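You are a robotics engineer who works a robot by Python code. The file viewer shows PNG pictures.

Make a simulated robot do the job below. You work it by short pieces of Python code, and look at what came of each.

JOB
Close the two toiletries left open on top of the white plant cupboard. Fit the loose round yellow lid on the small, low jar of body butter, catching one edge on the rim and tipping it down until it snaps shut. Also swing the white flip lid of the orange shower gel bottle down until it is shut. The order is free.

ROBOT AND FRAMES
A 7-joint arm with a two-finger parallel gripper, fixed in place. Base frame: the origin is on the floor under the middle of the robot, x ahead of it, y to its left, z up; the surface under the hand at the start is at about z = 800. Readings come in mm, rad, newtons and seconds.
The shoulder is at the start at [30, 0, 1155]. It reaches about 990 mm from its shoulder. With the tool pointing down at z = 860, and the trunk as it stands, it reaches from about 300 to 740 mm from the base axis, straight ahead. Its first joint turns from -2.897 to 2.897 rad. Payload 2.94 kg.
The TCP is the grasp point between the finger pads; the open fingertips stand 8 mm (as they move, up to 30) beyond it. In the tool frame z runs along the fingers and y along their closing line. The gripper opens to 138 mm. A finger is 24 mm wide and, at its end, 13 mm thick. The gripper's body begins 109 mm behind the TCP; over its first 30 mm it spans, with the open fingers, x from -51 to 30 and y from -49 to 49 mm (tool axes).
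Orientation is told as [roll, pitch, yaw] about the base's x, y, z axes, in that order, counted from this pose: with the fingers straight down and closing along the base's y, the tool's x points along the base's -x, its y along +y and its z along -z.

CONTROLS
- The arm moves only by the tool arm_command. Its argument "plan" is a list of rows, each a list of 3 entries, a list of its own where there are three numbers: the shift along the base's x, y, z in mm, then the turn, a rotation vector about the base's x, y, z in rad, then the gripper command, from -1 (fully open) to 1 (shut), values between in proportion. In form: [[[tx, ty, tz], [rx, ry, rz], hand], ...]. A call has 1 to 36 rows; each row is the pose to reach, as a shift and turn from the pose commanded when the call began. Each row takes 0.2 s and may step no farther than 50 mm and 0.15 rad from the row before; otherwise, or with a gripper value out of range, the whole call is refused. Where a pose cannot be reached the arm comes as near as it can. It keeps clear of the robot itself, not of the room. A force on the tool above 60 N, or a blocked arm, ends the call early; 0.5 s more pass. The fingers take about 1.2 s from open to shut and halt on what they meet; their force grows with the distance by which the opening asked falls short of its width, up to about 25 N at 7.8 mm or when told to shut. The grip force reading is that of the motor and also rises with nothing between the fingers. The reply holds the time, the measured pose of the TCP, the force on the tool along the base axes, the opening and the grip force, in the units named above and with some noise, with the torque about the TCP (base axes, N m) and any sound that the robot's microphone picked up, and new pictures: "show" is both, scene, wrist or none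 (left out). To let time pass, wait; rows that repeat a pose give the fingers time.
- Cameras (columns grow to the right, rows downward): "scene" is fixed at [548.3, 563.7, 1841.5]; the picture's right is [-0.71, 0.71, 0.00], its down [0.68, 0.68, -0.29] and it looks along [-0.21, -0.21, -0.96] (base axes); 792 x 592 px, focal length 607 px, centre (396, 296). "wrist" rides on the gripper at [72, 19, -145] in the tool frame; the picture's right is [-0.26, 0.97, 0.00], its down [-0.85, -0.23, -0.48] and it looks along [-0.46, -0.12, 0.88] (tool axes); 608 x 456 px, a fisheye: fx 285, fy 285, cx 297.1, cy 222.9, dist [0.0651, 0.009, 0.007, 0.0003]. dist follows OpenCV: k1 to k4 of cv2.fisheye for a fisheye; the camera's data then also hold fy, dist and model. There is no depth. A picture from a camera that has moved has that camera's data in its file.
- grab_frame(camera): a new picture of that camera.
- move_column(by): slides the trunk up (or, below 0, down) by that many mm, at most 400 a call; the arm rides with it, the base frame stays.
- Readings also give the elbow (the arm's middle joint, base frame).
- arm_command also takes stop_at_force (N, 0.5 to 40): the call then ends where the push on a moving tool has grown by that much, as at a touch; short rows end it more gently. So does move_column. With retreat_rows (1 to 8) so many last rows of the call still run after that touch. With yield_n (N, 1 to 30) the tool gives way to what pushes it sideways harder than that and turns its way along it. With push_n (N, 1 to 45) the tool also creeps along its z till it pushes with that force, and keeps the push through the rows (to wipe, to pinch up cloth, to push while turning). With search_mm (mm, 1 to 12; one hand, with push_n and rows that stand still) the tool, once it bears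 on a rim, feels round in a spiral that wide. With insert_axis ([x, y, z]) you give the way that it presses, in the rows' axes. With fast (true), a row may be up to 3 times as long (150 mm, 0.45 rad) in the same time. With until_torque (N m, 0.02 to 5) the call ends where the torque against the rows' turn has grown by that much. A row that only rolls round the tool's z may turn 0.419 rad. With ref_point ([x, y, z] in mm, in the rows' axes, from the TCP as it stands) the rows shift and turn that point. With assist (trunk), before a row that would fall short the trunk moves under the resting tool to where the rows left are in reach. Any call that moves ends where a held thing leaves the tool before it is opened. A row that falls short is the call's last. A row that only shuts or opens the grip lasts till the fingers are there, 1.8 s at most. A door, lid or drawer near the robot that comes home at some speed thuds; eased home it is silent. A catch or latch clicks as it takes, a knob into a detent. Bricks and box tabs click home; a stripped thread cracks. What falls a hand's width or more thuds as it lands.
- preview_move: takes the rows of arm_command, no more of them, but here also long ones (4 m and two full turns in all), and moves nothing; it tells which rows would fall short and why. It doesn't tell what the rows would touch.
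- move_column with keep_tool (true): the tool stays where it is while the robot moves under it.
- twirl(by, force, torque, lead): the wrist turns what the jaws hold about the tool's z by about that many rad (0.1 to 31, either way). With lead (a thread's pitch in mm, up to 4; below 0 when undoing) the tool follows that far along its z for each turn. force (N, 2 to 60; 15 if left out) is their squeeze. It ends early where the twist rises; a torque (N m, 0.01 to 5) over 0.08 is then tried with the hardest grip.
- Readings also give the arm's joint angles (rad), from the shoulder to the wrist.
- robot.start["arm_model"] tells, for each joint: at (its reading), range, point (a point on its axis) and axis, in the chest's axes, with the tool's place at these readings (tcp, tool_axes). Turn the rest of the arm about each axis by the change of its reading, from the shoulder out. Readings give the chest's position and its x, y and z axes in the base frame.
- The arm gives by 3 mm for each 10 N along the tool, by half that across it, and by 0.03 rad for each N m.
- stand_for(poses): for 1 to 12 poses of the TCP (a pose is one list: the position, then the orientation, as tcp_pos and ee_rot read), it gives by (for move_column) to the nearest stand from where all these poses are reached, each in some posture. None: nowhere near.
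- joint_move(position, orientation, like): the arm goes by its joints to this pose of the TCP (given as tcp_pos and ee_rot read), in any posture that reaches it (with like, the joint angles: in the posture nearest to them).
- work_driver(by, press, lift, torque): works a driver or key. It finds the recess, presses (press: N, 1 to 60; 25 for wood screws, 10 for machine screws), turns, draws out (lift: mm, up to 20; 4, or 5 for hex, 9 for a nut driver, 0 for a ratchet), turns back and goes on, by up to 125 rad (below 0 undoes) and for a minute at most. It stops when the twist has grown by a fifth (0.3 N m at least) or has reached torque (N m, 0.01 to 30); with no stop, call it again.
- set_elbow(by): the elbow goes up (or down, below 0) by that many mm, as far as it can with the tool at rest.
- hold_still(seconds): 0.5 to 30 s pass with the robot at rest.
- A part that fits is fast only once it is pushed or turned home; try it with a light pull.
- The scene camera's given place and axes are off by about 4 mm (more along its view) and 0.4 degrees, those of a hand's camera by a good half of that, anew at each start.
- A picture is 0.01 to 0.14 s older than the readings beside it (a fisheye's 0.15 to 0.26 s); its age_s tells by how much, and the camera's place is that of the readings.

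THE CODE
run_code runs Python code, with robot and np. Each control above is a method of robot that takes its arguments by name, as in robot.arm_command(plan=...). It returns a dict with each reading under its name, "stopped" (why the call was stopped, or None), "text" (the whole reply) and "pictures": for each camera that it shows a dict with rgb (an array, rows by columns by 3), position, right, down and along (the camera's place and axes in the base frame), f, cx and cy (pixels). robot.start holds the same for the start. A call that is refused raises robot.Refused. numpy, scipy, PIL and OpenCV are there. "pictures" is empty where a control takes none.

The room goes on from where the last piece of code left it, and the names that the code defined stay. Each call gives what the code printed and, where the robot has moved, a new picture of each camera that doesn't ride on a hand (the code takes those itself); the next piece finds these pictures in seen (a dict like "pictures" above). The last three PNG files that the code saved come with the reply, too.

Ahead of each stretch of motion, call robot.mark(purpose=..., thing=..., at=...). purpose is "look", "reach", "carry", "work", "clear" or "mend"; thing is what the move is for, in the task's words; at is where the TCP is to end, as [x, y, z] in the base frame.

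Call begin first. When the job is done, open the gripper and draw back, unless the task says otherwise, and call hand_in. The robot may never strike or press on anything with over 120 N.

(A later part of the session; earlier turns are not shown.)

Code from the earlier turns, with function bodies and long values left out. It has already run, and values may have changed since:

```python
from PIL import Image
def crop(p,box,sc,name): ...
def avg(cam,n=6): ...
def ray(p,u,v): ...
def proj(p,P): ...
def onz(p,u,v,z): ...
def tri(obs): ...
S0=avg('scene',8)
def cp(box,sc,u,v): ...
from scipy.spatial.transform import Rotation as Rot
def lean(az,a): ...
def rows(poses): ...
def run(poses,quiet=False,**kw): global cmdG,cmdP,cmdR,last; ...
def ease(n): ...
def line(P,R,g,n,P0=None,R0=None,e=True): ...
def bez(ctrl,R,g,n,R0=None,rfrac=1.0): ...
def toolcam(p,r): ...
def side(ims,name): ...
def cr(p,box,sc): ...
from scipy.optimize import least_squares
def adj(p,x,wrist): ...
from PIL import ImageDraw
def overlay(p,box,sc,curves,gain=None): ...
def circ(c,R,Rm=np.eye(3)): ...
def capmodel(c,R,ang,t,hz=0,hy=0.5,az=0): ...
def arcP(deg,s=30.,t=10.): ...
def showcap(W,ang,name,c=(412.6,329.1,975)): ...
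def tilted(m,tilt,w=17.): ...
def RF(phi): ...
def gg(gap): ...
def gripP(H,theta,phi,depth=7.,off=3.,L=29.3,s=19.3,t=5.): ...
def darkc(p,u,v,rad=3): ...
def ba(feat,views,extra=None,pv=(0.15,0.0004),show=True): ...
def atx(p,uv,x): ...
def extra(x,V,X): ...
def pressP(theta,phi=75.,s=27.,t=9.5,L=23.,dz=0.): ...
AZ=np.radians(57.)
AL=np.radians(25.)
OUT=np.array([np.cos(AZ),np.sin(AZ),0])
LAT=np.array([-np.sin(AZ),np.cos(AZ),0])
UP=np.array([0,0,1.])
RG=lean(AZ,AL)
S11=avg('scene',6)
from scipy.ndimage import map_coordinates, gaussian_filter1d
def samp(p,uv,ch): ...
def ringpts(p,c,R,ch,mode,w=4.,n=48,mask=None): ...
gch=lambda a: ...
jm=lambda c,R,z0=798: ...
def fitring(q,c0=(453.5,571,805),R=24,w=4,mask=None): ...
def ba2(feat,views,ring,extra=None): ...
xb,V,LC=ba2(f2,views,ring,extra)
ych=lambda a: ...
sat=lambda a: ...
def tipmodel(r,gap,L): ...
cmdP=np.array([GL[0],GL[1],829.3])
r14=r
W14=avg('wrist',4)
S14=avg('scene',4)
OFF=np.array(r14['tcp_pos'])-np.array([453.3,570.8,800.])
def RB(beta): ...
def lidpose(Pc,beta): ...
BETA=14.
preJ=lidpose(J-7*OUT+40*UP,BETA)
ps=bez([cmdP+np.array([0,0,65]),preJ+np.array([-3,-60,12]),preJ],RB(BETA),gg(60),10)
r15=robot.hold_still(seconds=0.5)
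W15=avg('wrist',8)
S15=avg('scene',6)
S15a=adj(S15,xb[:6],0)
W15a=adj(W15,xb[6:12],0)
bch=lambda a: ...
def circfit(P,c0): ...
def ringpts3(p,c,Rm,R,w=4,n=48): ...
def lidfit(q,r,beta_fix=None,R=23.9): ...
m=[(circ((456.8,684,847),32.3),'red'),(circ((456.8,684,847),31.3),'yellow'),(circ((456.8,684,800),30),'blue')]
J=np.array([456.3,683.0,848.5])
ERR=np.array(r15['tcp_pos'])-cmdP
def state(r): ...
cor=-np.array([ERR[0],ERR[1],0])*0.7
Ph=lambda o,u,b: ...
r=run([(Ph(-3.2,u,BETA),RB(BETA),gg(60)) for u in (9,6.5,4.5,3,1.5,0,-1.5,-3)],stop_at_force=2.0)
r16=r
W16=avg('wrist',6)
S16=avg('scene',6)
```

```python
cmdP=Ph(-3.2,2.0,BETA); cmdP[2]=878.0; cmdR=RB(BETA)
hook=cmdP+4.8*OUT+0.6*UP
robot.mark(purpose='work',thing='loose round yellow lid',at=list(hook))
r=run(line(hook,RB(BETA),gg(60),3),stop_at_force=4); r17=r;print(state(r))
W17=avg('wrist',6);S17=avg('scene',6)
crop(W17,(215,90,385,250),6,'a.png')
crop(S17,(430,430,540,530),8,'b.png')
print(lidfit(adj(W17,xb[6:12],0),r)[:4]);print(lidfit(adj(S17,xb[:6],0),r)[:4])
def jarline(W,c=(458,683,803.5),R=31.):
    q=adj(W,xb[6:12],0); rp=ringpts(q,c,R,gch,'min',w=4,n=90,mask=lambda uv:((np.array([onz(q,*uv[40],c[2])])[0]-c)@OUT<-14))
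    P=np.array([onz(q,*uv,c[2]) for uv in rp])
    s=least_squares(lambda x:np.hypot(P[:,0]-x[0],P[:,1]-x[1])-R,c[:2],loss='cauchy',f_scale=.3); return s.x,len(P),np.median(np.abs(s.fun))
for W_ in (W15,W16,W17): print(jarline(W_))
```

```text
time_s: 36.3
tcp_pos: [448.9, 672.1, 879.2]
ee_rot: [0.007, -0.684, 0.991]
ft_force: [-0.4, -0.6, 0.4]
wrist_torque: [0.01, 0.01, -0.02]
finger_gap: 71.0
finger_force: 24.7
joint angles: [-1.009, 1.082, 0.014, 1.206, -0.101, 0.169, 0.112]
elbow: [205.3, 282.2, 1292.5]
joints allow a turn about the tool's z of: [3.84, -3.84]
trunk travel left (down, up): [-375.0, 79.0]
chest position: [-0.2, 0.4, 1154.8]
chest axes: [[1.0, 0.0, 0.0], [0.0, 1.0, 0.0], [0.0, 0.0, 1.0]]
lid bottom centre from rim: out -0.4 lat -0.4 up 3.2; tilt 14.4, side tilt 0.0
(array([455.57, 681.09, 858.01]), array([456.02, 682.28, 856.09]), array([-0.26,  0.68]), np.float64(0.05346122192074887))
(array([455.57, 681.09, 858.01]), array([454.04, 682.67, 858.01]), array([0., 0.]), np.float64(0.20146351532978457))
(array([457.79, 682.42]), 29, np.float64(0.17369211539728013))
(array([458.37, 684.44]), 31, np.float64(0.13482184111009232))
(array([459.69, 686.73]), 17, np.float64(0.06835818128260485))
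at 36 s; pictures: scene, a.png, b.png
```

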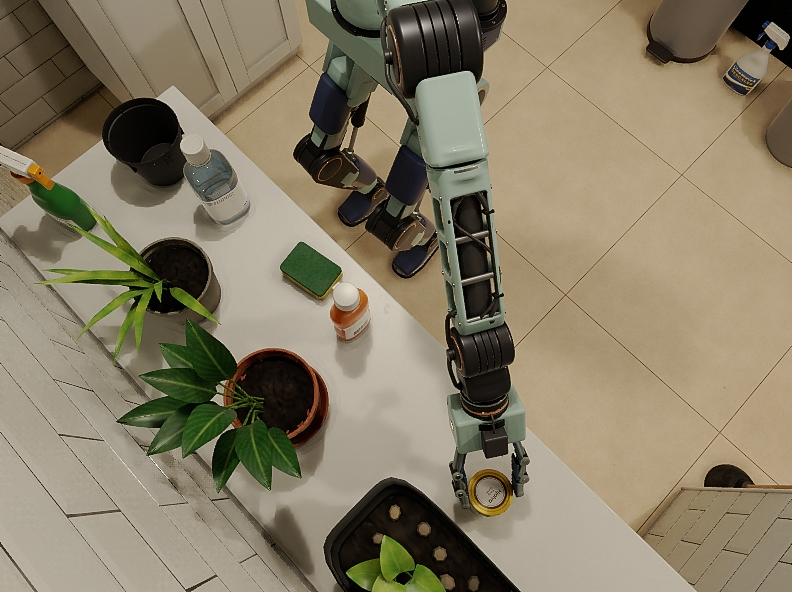

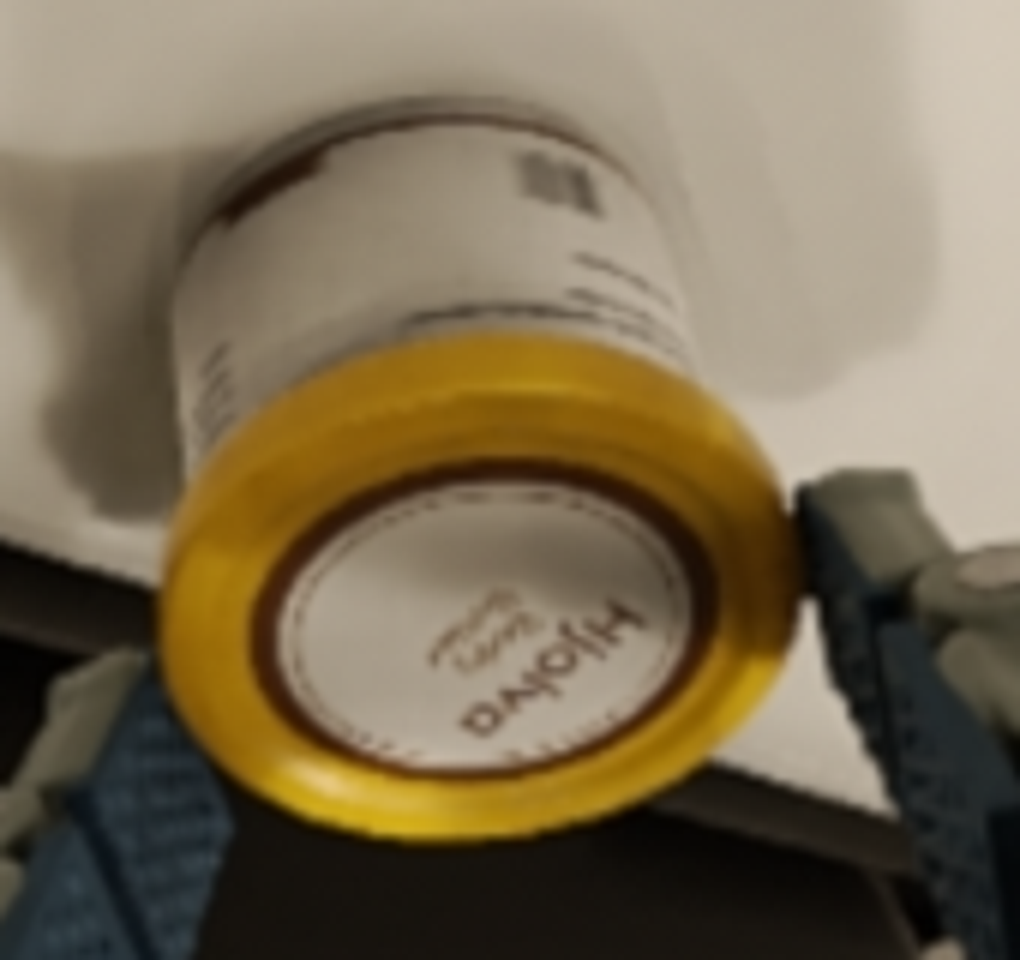

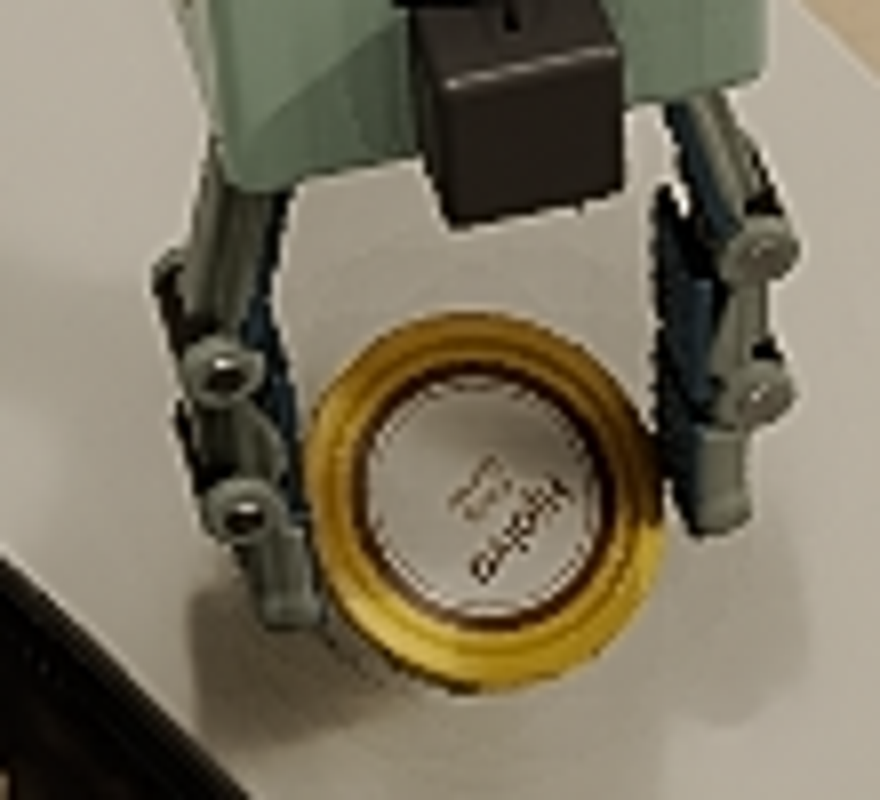

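```python
def arcpts(q,c,R,mode,lim=-0.3,w=3.5,n=120,ch=gch,mask=None,vert=False):
    out=[]
    for a in np.linspace(0,2*np.pi,n,endpoint=False):
        e=np.array([np.cos(a),np.sin(a),0]); v=np.array(c)-q['position']; v[2]=0; v/=np.linalg.norm(v)
        if e@v>lim: continue
        rs=np.linspace(-w,w,81); P=np.array(c)+R*e+rs[:,None]*(UP*-1 if vert else e); uv=proj(q,P)
        if mask is not None and not mask(uv): continue
        s=samp(q,uv,ch)
        i={'min':np.argmin(s),'max':np.argmax(s),'rise':np.argmax(np.gradient(gaussian_filter1d(s,2))),'fall':np.argmin(np.gradient(gaussian_filter1d(s,2)))}[mode]
        if 2<i<78: out.append(uv[i])
    return np.array(out)
rimp=arcpts(W15a,(458.2,683.1,847.3),30.7,'rise',lim=0.25,w=2.5)
topl=arcpts(W15a,(458.2,683.1,836.5),31.7,'min',lim=-0.5,w=2.5,vert=True)
botl=arcpts(W15a,(457.8,682.4,803.5),31,'min',lim=-0.5,w=2.5,vert=True)
im=cr(W15a,(230,70,340,175),10); d=ImageDraw.Draw(im)
for pts,col in((rimp,'red'),(topl,'blue'),(botl,'green')):
    for a in (pts+.5-[230,70])*10: d.ellipse([a[0]-2,a[1]-2,a[0]+2,a[1]+2],fill=col)
im.save('a.png')
for nm,pts,zs in (('rim',rimp,(845,847,849,851)),('top',topl,(833,836,839)),('bot',botl,(801,803.5,806))):
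    for z in zs:
        P=np.array([onz(W15a,*uv,z) for uv in pts]); print(nm,z,circfit(P,[458,683,31]))
def gain(im,lo,hi): return Image.fromarray(np.clip((np.array(im).astype(float)-lo)*255/(hi-lo),0,255).astype(np.uint8))
side([gain(cr(S_,(455,460,520,525),8),20,200) for S_ in (S14,S16,S17)],'b.png')
side([gain(cr(W_,(230,95,345,190),7),40,200) for W_ in (W16,W17)],'c.png')
```

```text
rim 845 (array([460.57, 685.29,  32.18]), np.float64(0.1990226681323577))
rim 847 (array([458.93, 683.31,  31.71]), np.float64(0.19568738677334352))
rim 849 (array([457.29, 681.33,  31.23]), np.float64(0.19431764242058236))
rim 851 (array([455.65, 679.35,  30.76]), np.float64(0.19284345566574146))
top 833 (array([460.75, 685.63,  32.46]), np.float64(0.13985884996214537))
top 836 (array([458.48, 682.89,  31.8 ]), np.float64(0.13830240399630966))
top 839 (array([456.22, 680.16,  31.14]), np.float64(0.13672150602651456))
bot 801 (array([459.75, 684.88,  32.09]), np.float64(0.15327678356407937))
bot 803.5 (array([458.21, 683.02,  31.65]), np.float64(0.1517210155497697))
bot 806 (array([456.67, 681.16,  31.2 ]), np.float64(0.15016761697691017))
at 36 s; pictures: a.png, b.png, c.png
```

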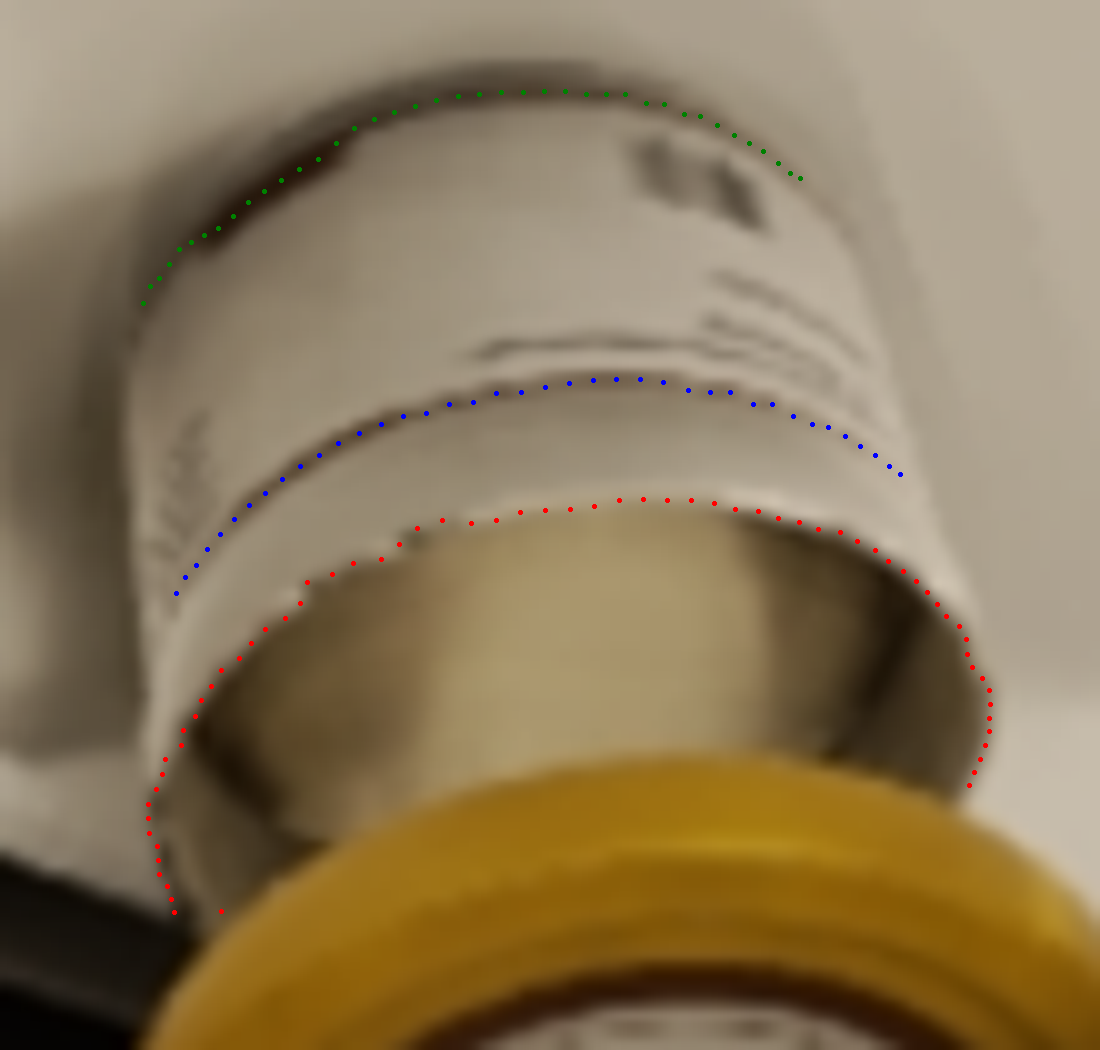

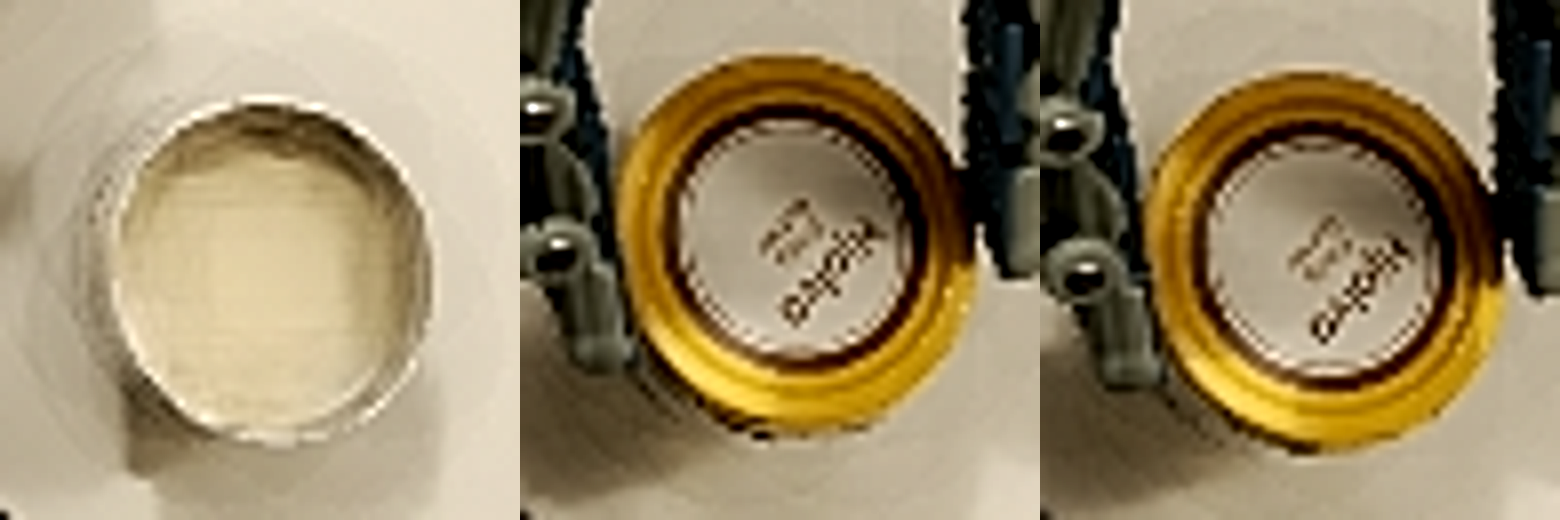

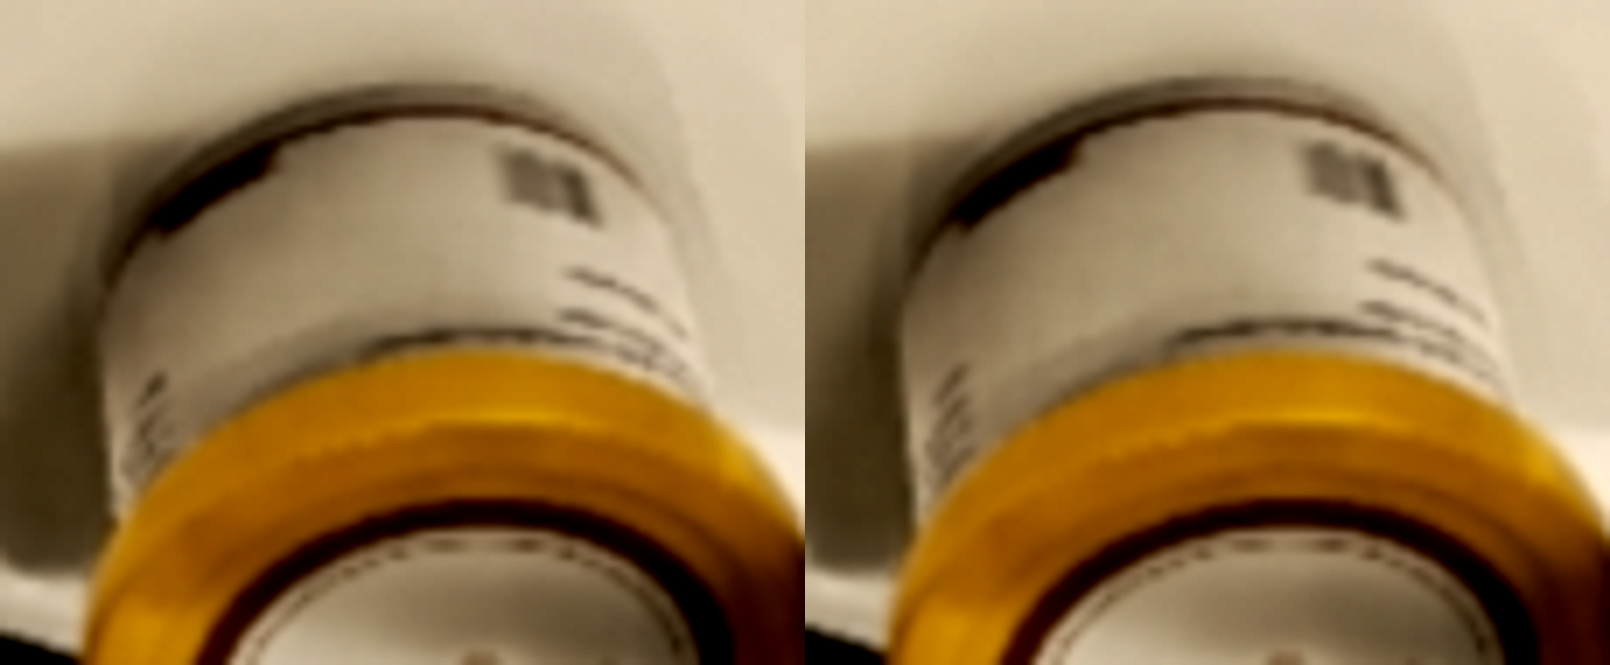

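```python
P0=cmdP.copy()
hook2=P0+4.8*OUT+2.0*UP
robot.mark(purpose='work',thing='loose round yellow lid',at=list(hook2))
r=run([(P0+0.6*OUT+1.3*UP,RB(BETA),gg(60)),(P0+2.8*OUT+1.8*UP,RB(BETA),gg(60)),(hook2,RB(BETA),gg(60))],stop_at_force=4); r18=r;print(state(r))
W18=avg('wrist',6);S18=avg('scene',6)
def rel(W,r):
    q=adj(W,xb[6:12],0); c0,c,dt,e,Rr=lidfit(q,r)
    n=(Rot.from_rotvec(np.radians(dt[0])*LAT+np.radians(dt[1])*OUT)*Rr).apply(UP); b=c-6.2*n
    g=np.array([b[0],b[1],803.5])+3*OUT
    for it in range(2):
        pts=arcpts(q,g,31.65,'min',lim=-0.55,w=3.5,vert=True); P=np.array([onz(q,*uv,803.5) for uv in pts])
        s=least_squares(lambda x:np.hypot(P[:,0]-x[0],P[:,1]-x[1])-31.65,g[:2],loss='cauchy',f_scale=.3); g=np.r_[s.x,803.5]
    d=b-np.r_[s.x,847.5]
    return 'jar %s (n %d, e %.2f) lid out %.1f lat %.1f up %.1f tilt %.1f side %.1f'%(s.x,len(P),np.median(np.abs(s.fun)),d@OUT,d@LAT,d[2],-np.degrees(np.arcsin(n@OUT)),np.degrees(np.arcsin(n@LAT)))
for W_,r_ in ((W16,r16),(W17,r17),(W18,r18)): print(rel(W_,r_))
side([gain(cr(S_,(455,460,520,535),8),20,200) for S_ in (S14,S17,S18)],'b.png')
side([gain(cr(W_,(230,95,345,190),7),40,200) for W_ in (W17,W18)],'c.png')
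```

```text
time_s: 37.4
tcp_pos: [449.9, 676.2, 879.4]
ee_rot: [0.007, -0.684, 0.991]
ft_force: [-0.6, -0.7, 0.5]
wrist_torque: [-0.02, 0.0, -0.01]
finger_gap: 71.0
finger_force: 24.4
joint angles: [-1.009, 1.094, 0.016, 1.176, -0.101, 0.188, 0.11]
elbow: [210.8, 285.8, 1291.4]
joints allow a turn about the tool's z of: [3.84, -3.84]
trunk travel left (down, up): [-375.0, 79.0]
chest position: [-0.2, 0.4, 1154.8]
chest axes: [[1.0, 0.0, 0.0], [0.0, 1.0, 0.0], [0.0, 0.0, 1.0]]
lid bottom centre from rim: out 3.6 lat 1.0 up 3.4; tilt 14.4, side tilt 0.0
jar [458.78 685.03] (n 38, e 0.11) lid out -5.8 lat 0.5 up 2.4 tilt 14.7 side -0.6
jar [460.08 687.54] (n 38, e 0.11) lid out -5.0 lat 0.6 up 2.6 tilt 14.6 side -0.7
jar [460.95 688.2 ] (n 38, e 0.10) lid out -1.6 lat 0.4 up 4.1 tilt 14.3 side -0.3
at 37 s; pictures: scene, b.png, c.png
```

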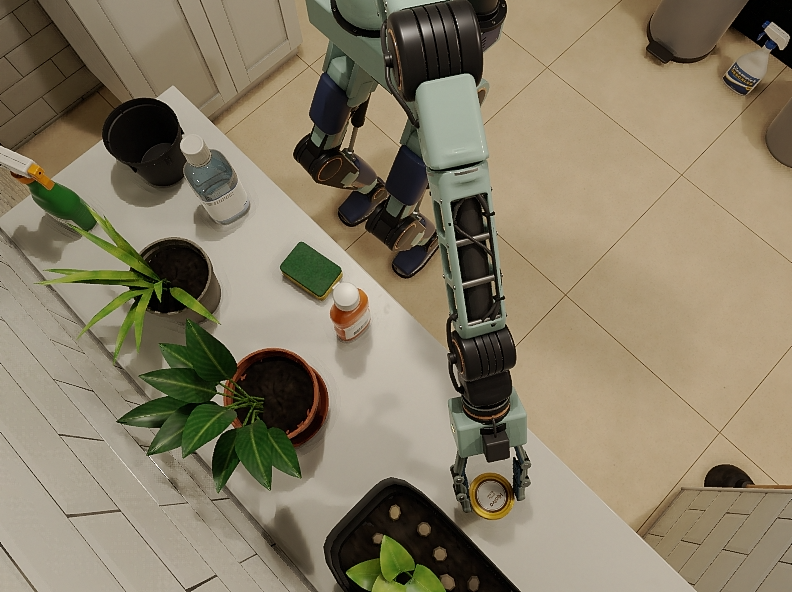

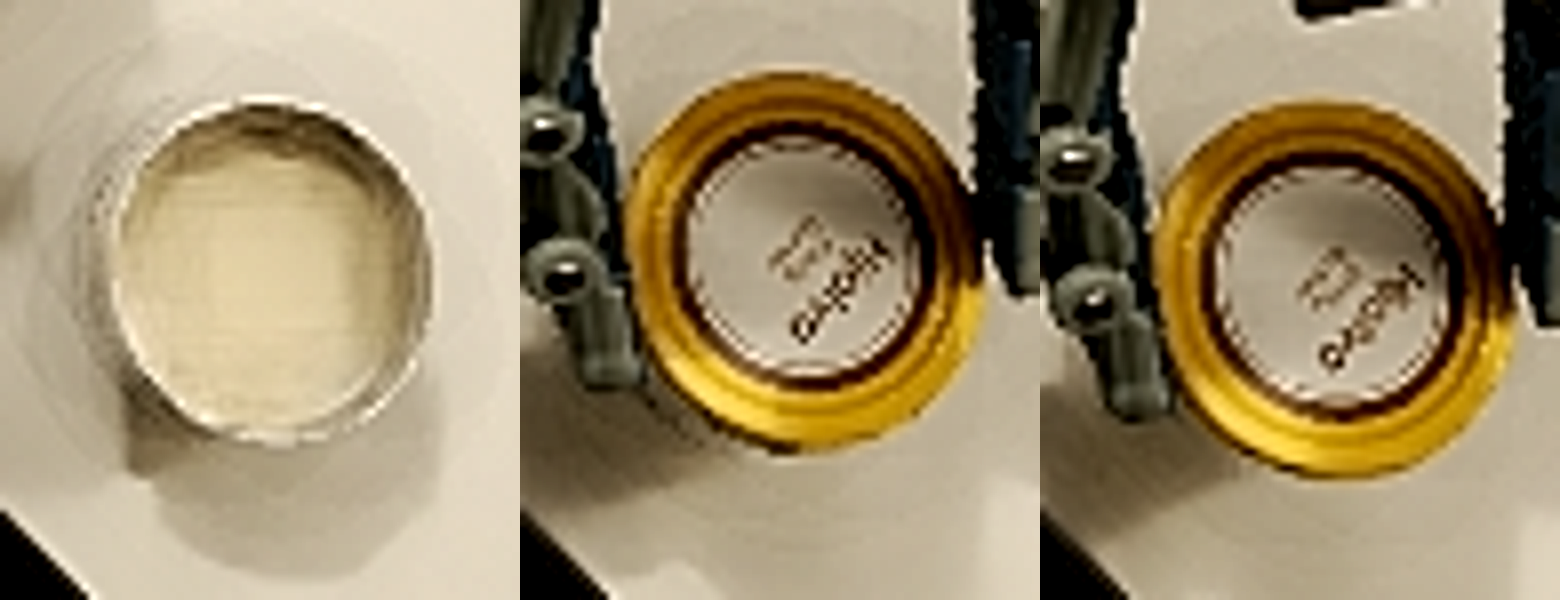

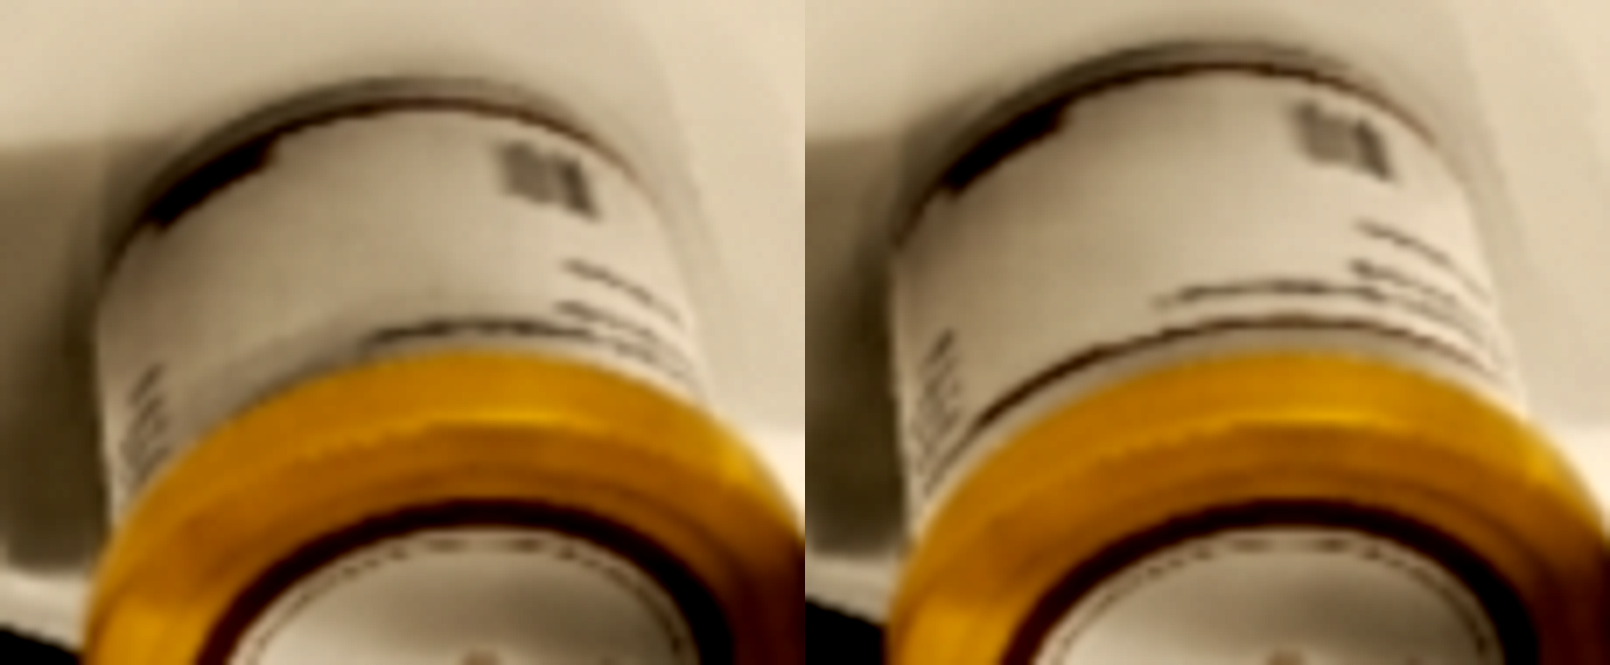

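```python
Pc=cmdP-(RB(BETA)*RG.inv()).apply(OFF)
pv_l=-31*OUT+4.7*UP
pivot=Pc+(RB(BETA)*RG.inv()).apply(pv_l)
def tipP(b,dz=0.):
    f=min(1,(BETA-b)/10.)
    return lidpose(pivot-(RB(b)*RG.inv()).apply(pv_l)+1.3*f*OUT-0.7*f*UP,b)+dz*(-UP+0.2*OUT)
ps=[(tipP(b),RB(b),gg(60)) for b in (12,9.5,7,4.5,2,0)]+[(tipP(0,d),RB(0),gg(60)) for d in (1.5,3,4.5,6,7.5)]
print(robot.preview_move(plan=rows(ps))['text'])
robot.mark(purpose='work',thing='loose round yellow lid',at=list(tipP(0,1)))
r=run(ps,stop_at_force=20); r19=r;print(state(r))
W19=avg('wrist',6);S19=avg('scene',6)
try: print(rel(W19,r19))
except Exception as e: print(e)
crop(W19,(215,100,385,250),6,'a.png')
crop(S19,(430,430,540,530),8,'b.png')
```

```text
every row is in reach
time_s: 39.8
tcp_pos: [456.0, 685.5, 872.8]
ee_rot: [0.003, -0.442, 0.99]
ft_force: [-0.4, -2.0, 8.1]
wrist_torque: [-0.17, -0.03, -0.01]
finger_gap: 71.0
finger_force: 24.7
joint angles: [-0.995, 1.299, 0.066, 0.66, -0.093, 0.745, 0.061]
elbow: [221.1, 300.8, 1221.1]
joints allow a turn about the tool's z of: [3.142, -3.316]
trunk travel left (down, up): [-375.0, 79.0]
chest position: [0.2, -1.1, 1155.6]
chest axes: [[1.0, 0.0, 0.0008], [0.0, 1.0, 0.0012], [-0.0008, -0.0012, 1.0]]
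heard: snap
lid bottom centre from rim: out 7.8 lat 0.8 up -5.4; tilt 0.5, side tilt -0.2
jar [465.19 691.51] (n 24, e 0.32) lid out -2.6 lat 2.6 up -4.4 tilt 0.5 side -0.1
at 40 s; pictures: scene, a.png, b.png
```

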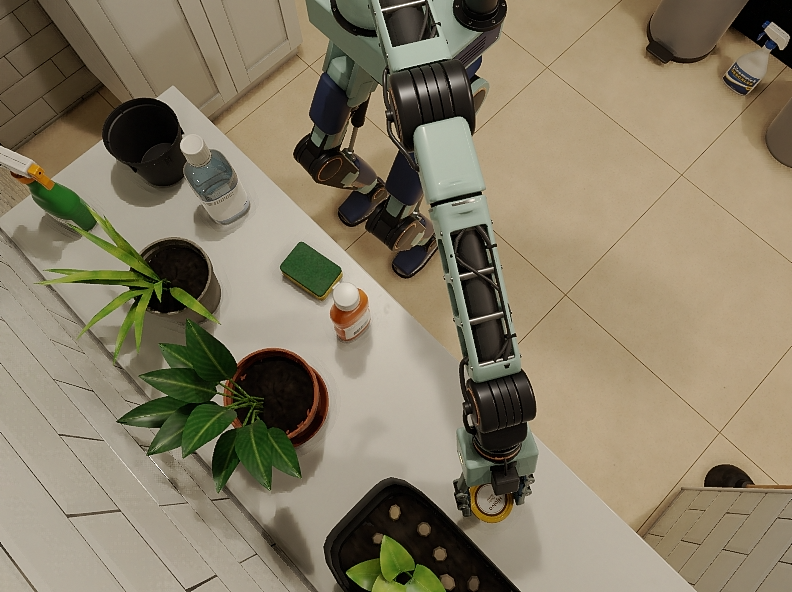

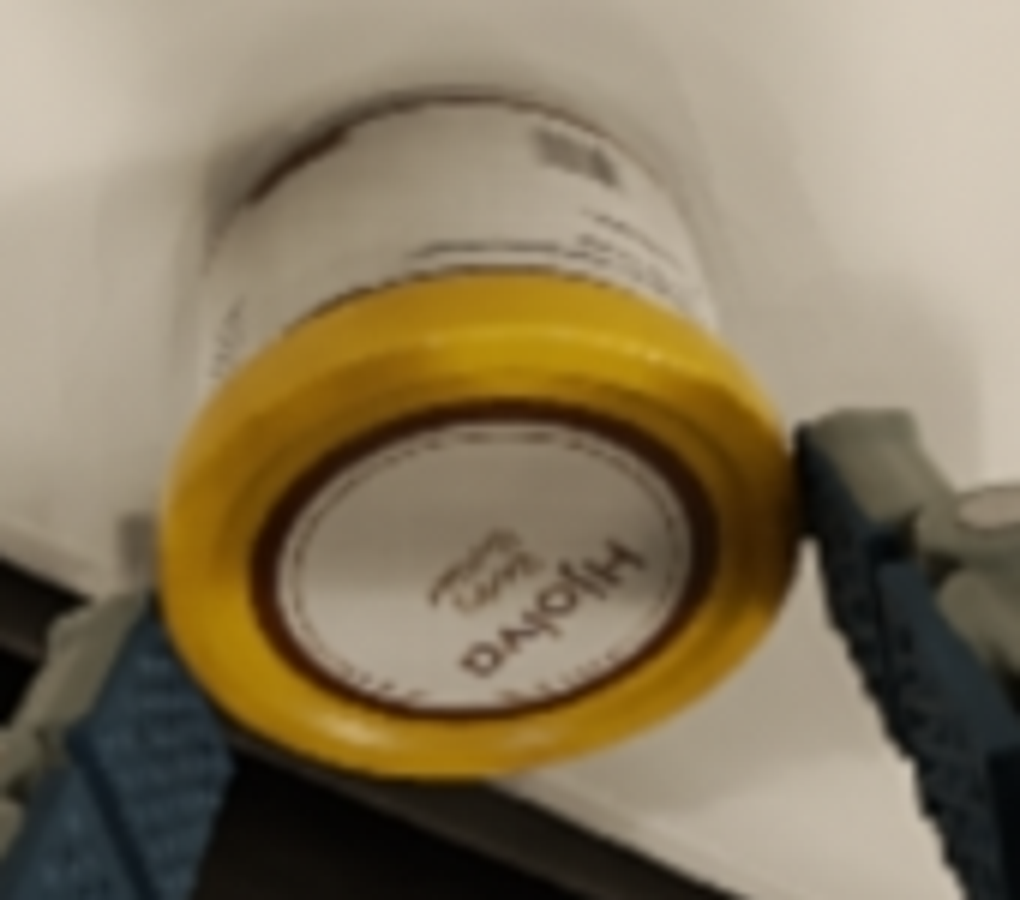

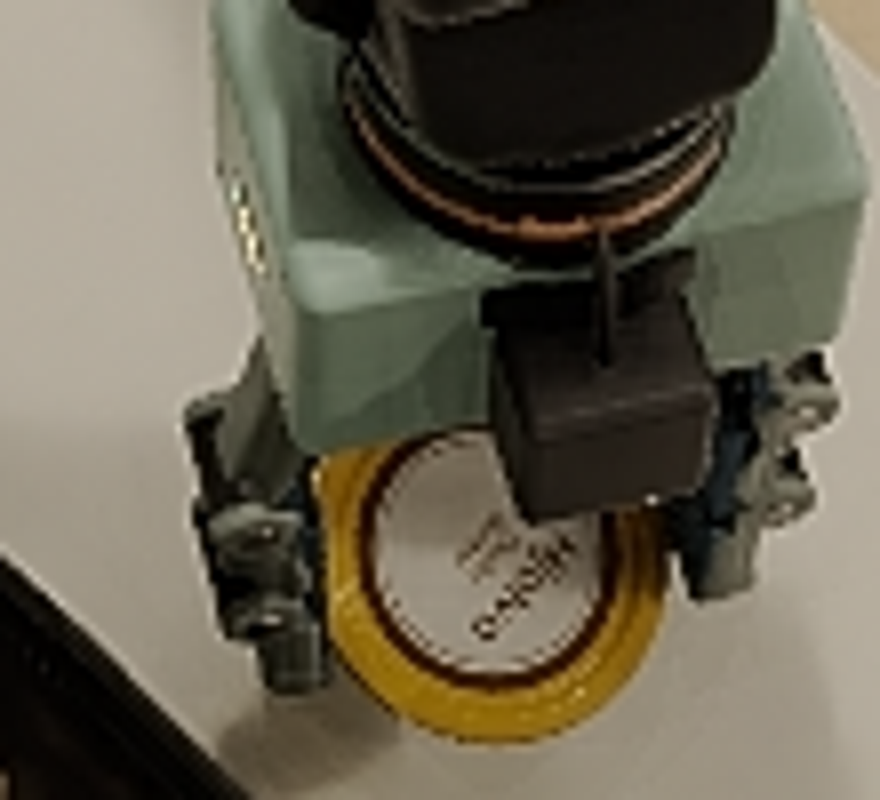

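```python
q=adj(W19,xb[6:12],0); c0,c,dt,e,Rr=lidfit(q,r19); print(c,dt,e)
m=[(circ(c,23.9),'red'),(circ((c[0],c[1],803.5),31.65),'blue'),(circ((c[0],c[1],836.1),31.75),'green'),(circ((c[0],c[1],820),31.7),'white')]
overlay(q,(230,100,365,220),8,m).save('a.png')
```

```text
[461.54 690.66 849.28] [0.03 0.24] 0.07107222128719215
at 40 s; pictures: a.png
```

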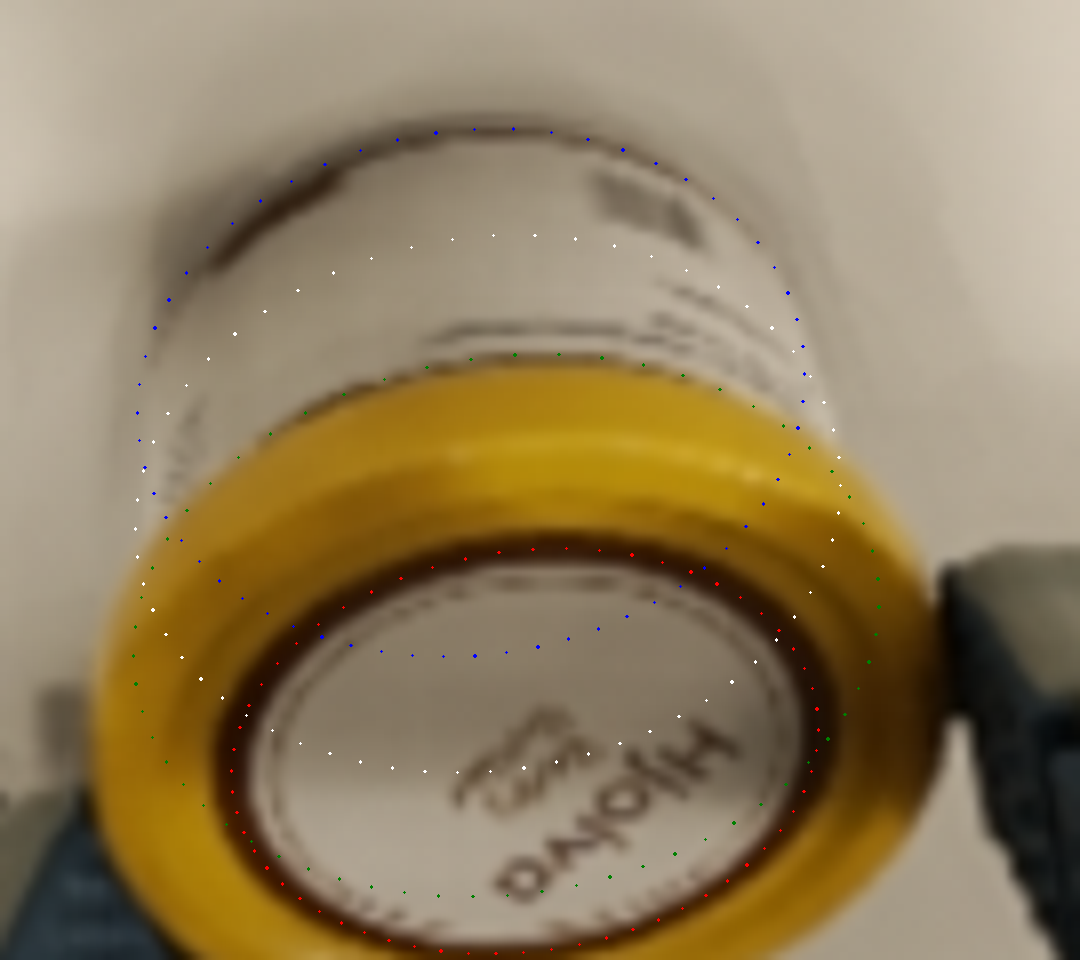

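```python
P1=tipP(0,3.0)
endP=P1-75*OUT+125*UP
robot.mark(purpose='clear',thing='loose round yellow lid',at=list(endP))
r=run([(P1,RG,gg(60)),(P1,RG,gg(94))],quiet=True); print(r['stopped'],r['ft_force'],r['finger_gap'],[l for l in r['text'].split('\n') if 'heard' in l])
ps=bez([P1+60*UP-10*OUT,endP],RG,-1,8)
ps=[(P,R,gg(94)+(-1-gg(94))*min(1,max(0,i-1)/4)) for i,(P,R,g) in enumerate(ps)]
r=run(ps); r20=r
W20=avg('wrist',6);S20=avg('scene',6)
crop(W20,(0,0,608,456),2,'a.png')
side([cr(S20,(315,265,395,355),7),cr(S20,(450,455,540,545),7)],'b.png')
q=adj(W20,xb[6:12],0);u,v=proj(q,[[461.5,690.7,835]])[0].astype(int)
crop(W20,(u-45,v-45,u+45,v+45),10,'c.png')
print(fitring(adj(S20,xb[:6],0),(460,691,850))[:2],fitring(q,(461.5,690.7,849.3))[:2])
```

```text
None [0.3, 0.6, 0.4] 93.9 []
time_s: 42.6
tcp_pos: [415.5, 621.3, 997.2]
ee_rot: [0.007, -0.436, 0.989]
ft_force: [-0.6, -0.2, -0.1]
wrist_torque: [-0.02, 0.01, 0.01]
finger_gap: 138.0
finger_force: 0.2
joint angles: [-0.976, 0.833, 0.072, 1.213, -0.089, 0.663, 0.08]
elbow: [192.5, 238.1, 1374.7]
joints allow a turn about the tool's z of: [3.491, -3.491]
trunk travel left (down, up): [-375.0, 79.0]
chest position: [-0.5, -0.3, 1154.4]
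chest axes: [[1.0, 0.0, 0.0], [0.0, 1.0, -0.0001], [0.0, 0.0001, 1.0]]
(array([460.15, 691.72,  23.86]), np.float64(0.15681509607467856)) (array([459.82, 688.51,  23.89]), np.float64(0.11435507441948382))
at 43 s; pictures: scene, a.png, b.png, c.png
```

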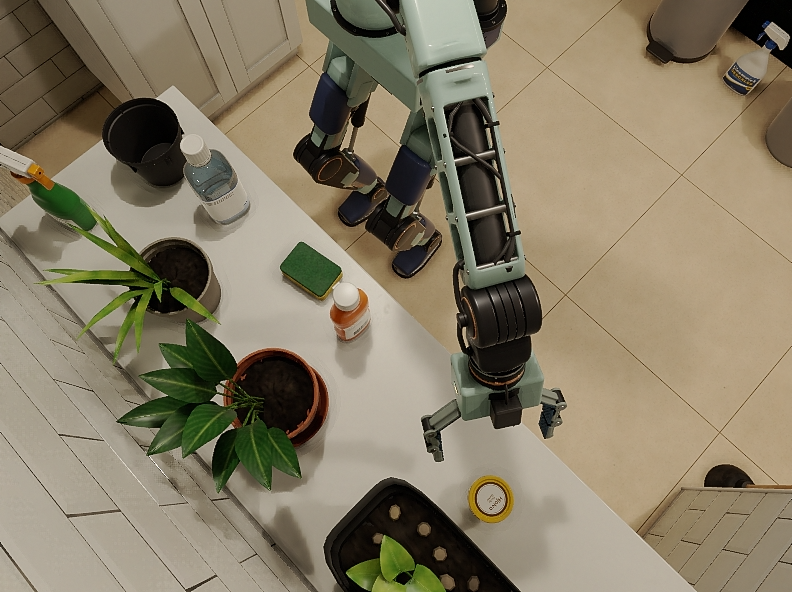

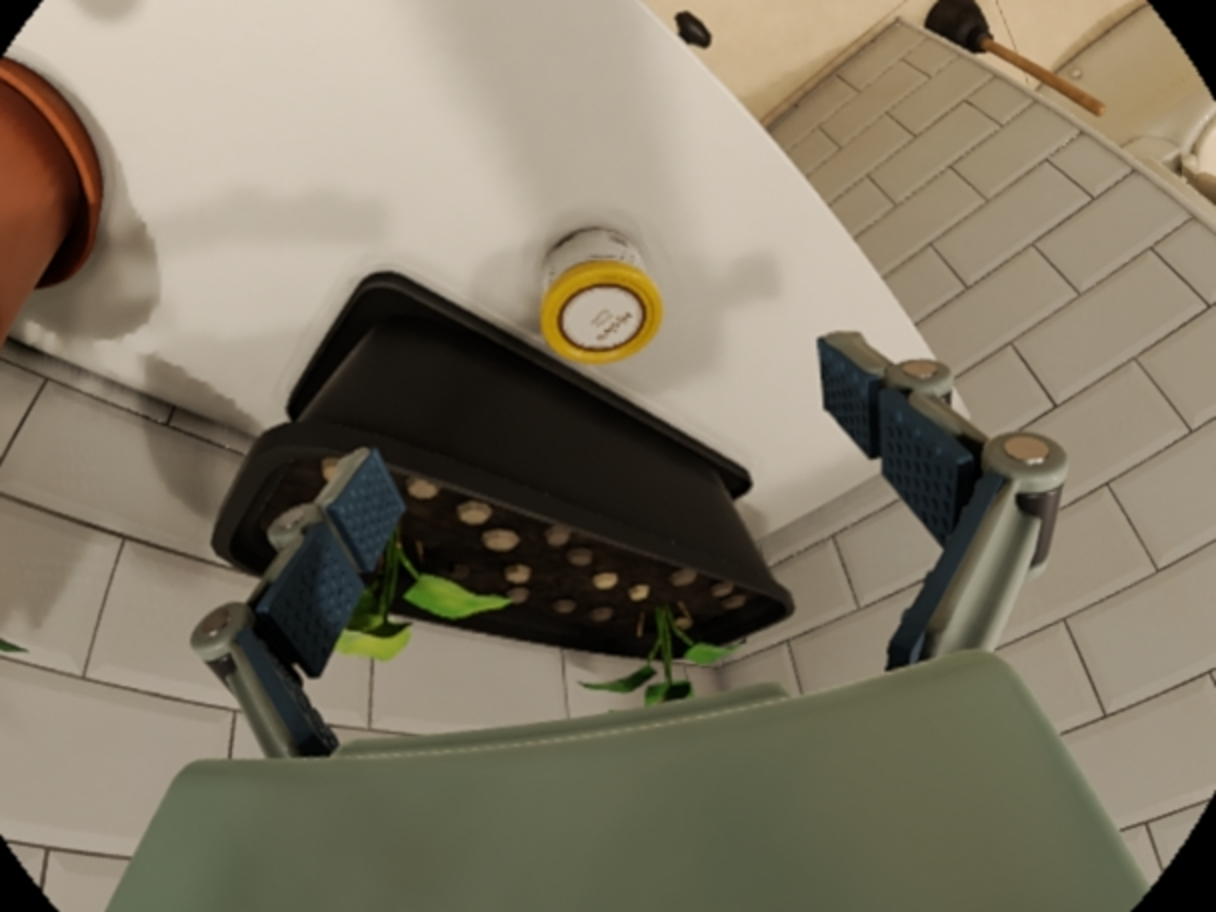

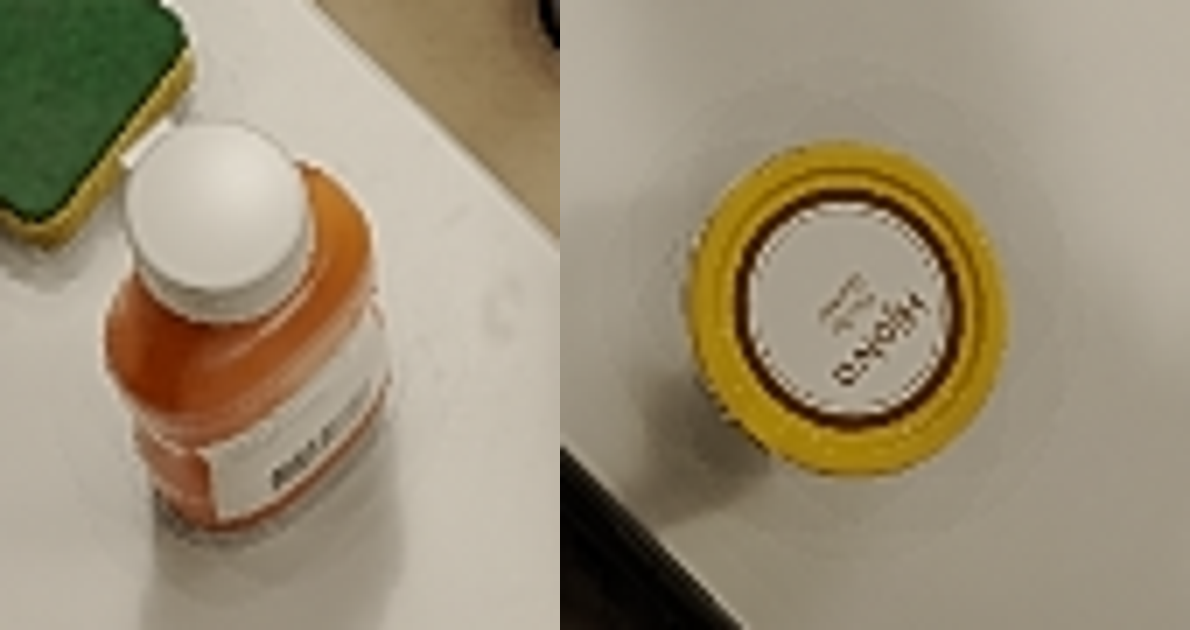

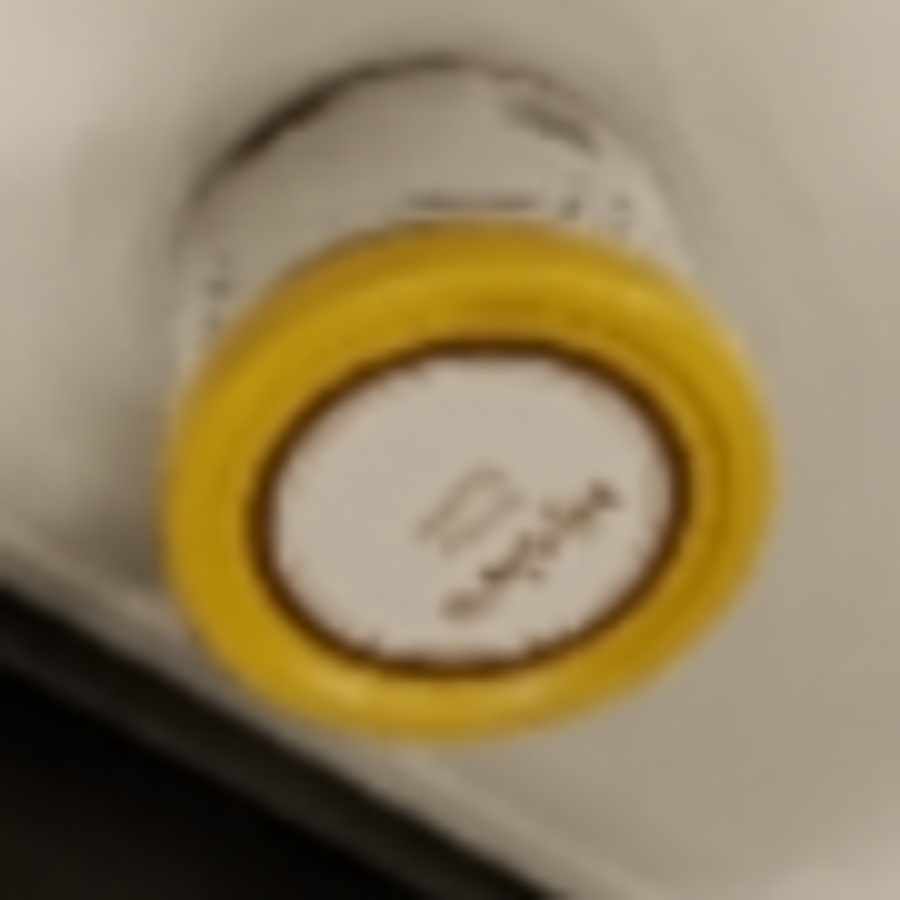

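Request:
hand_in()

```text
Handed in.
```

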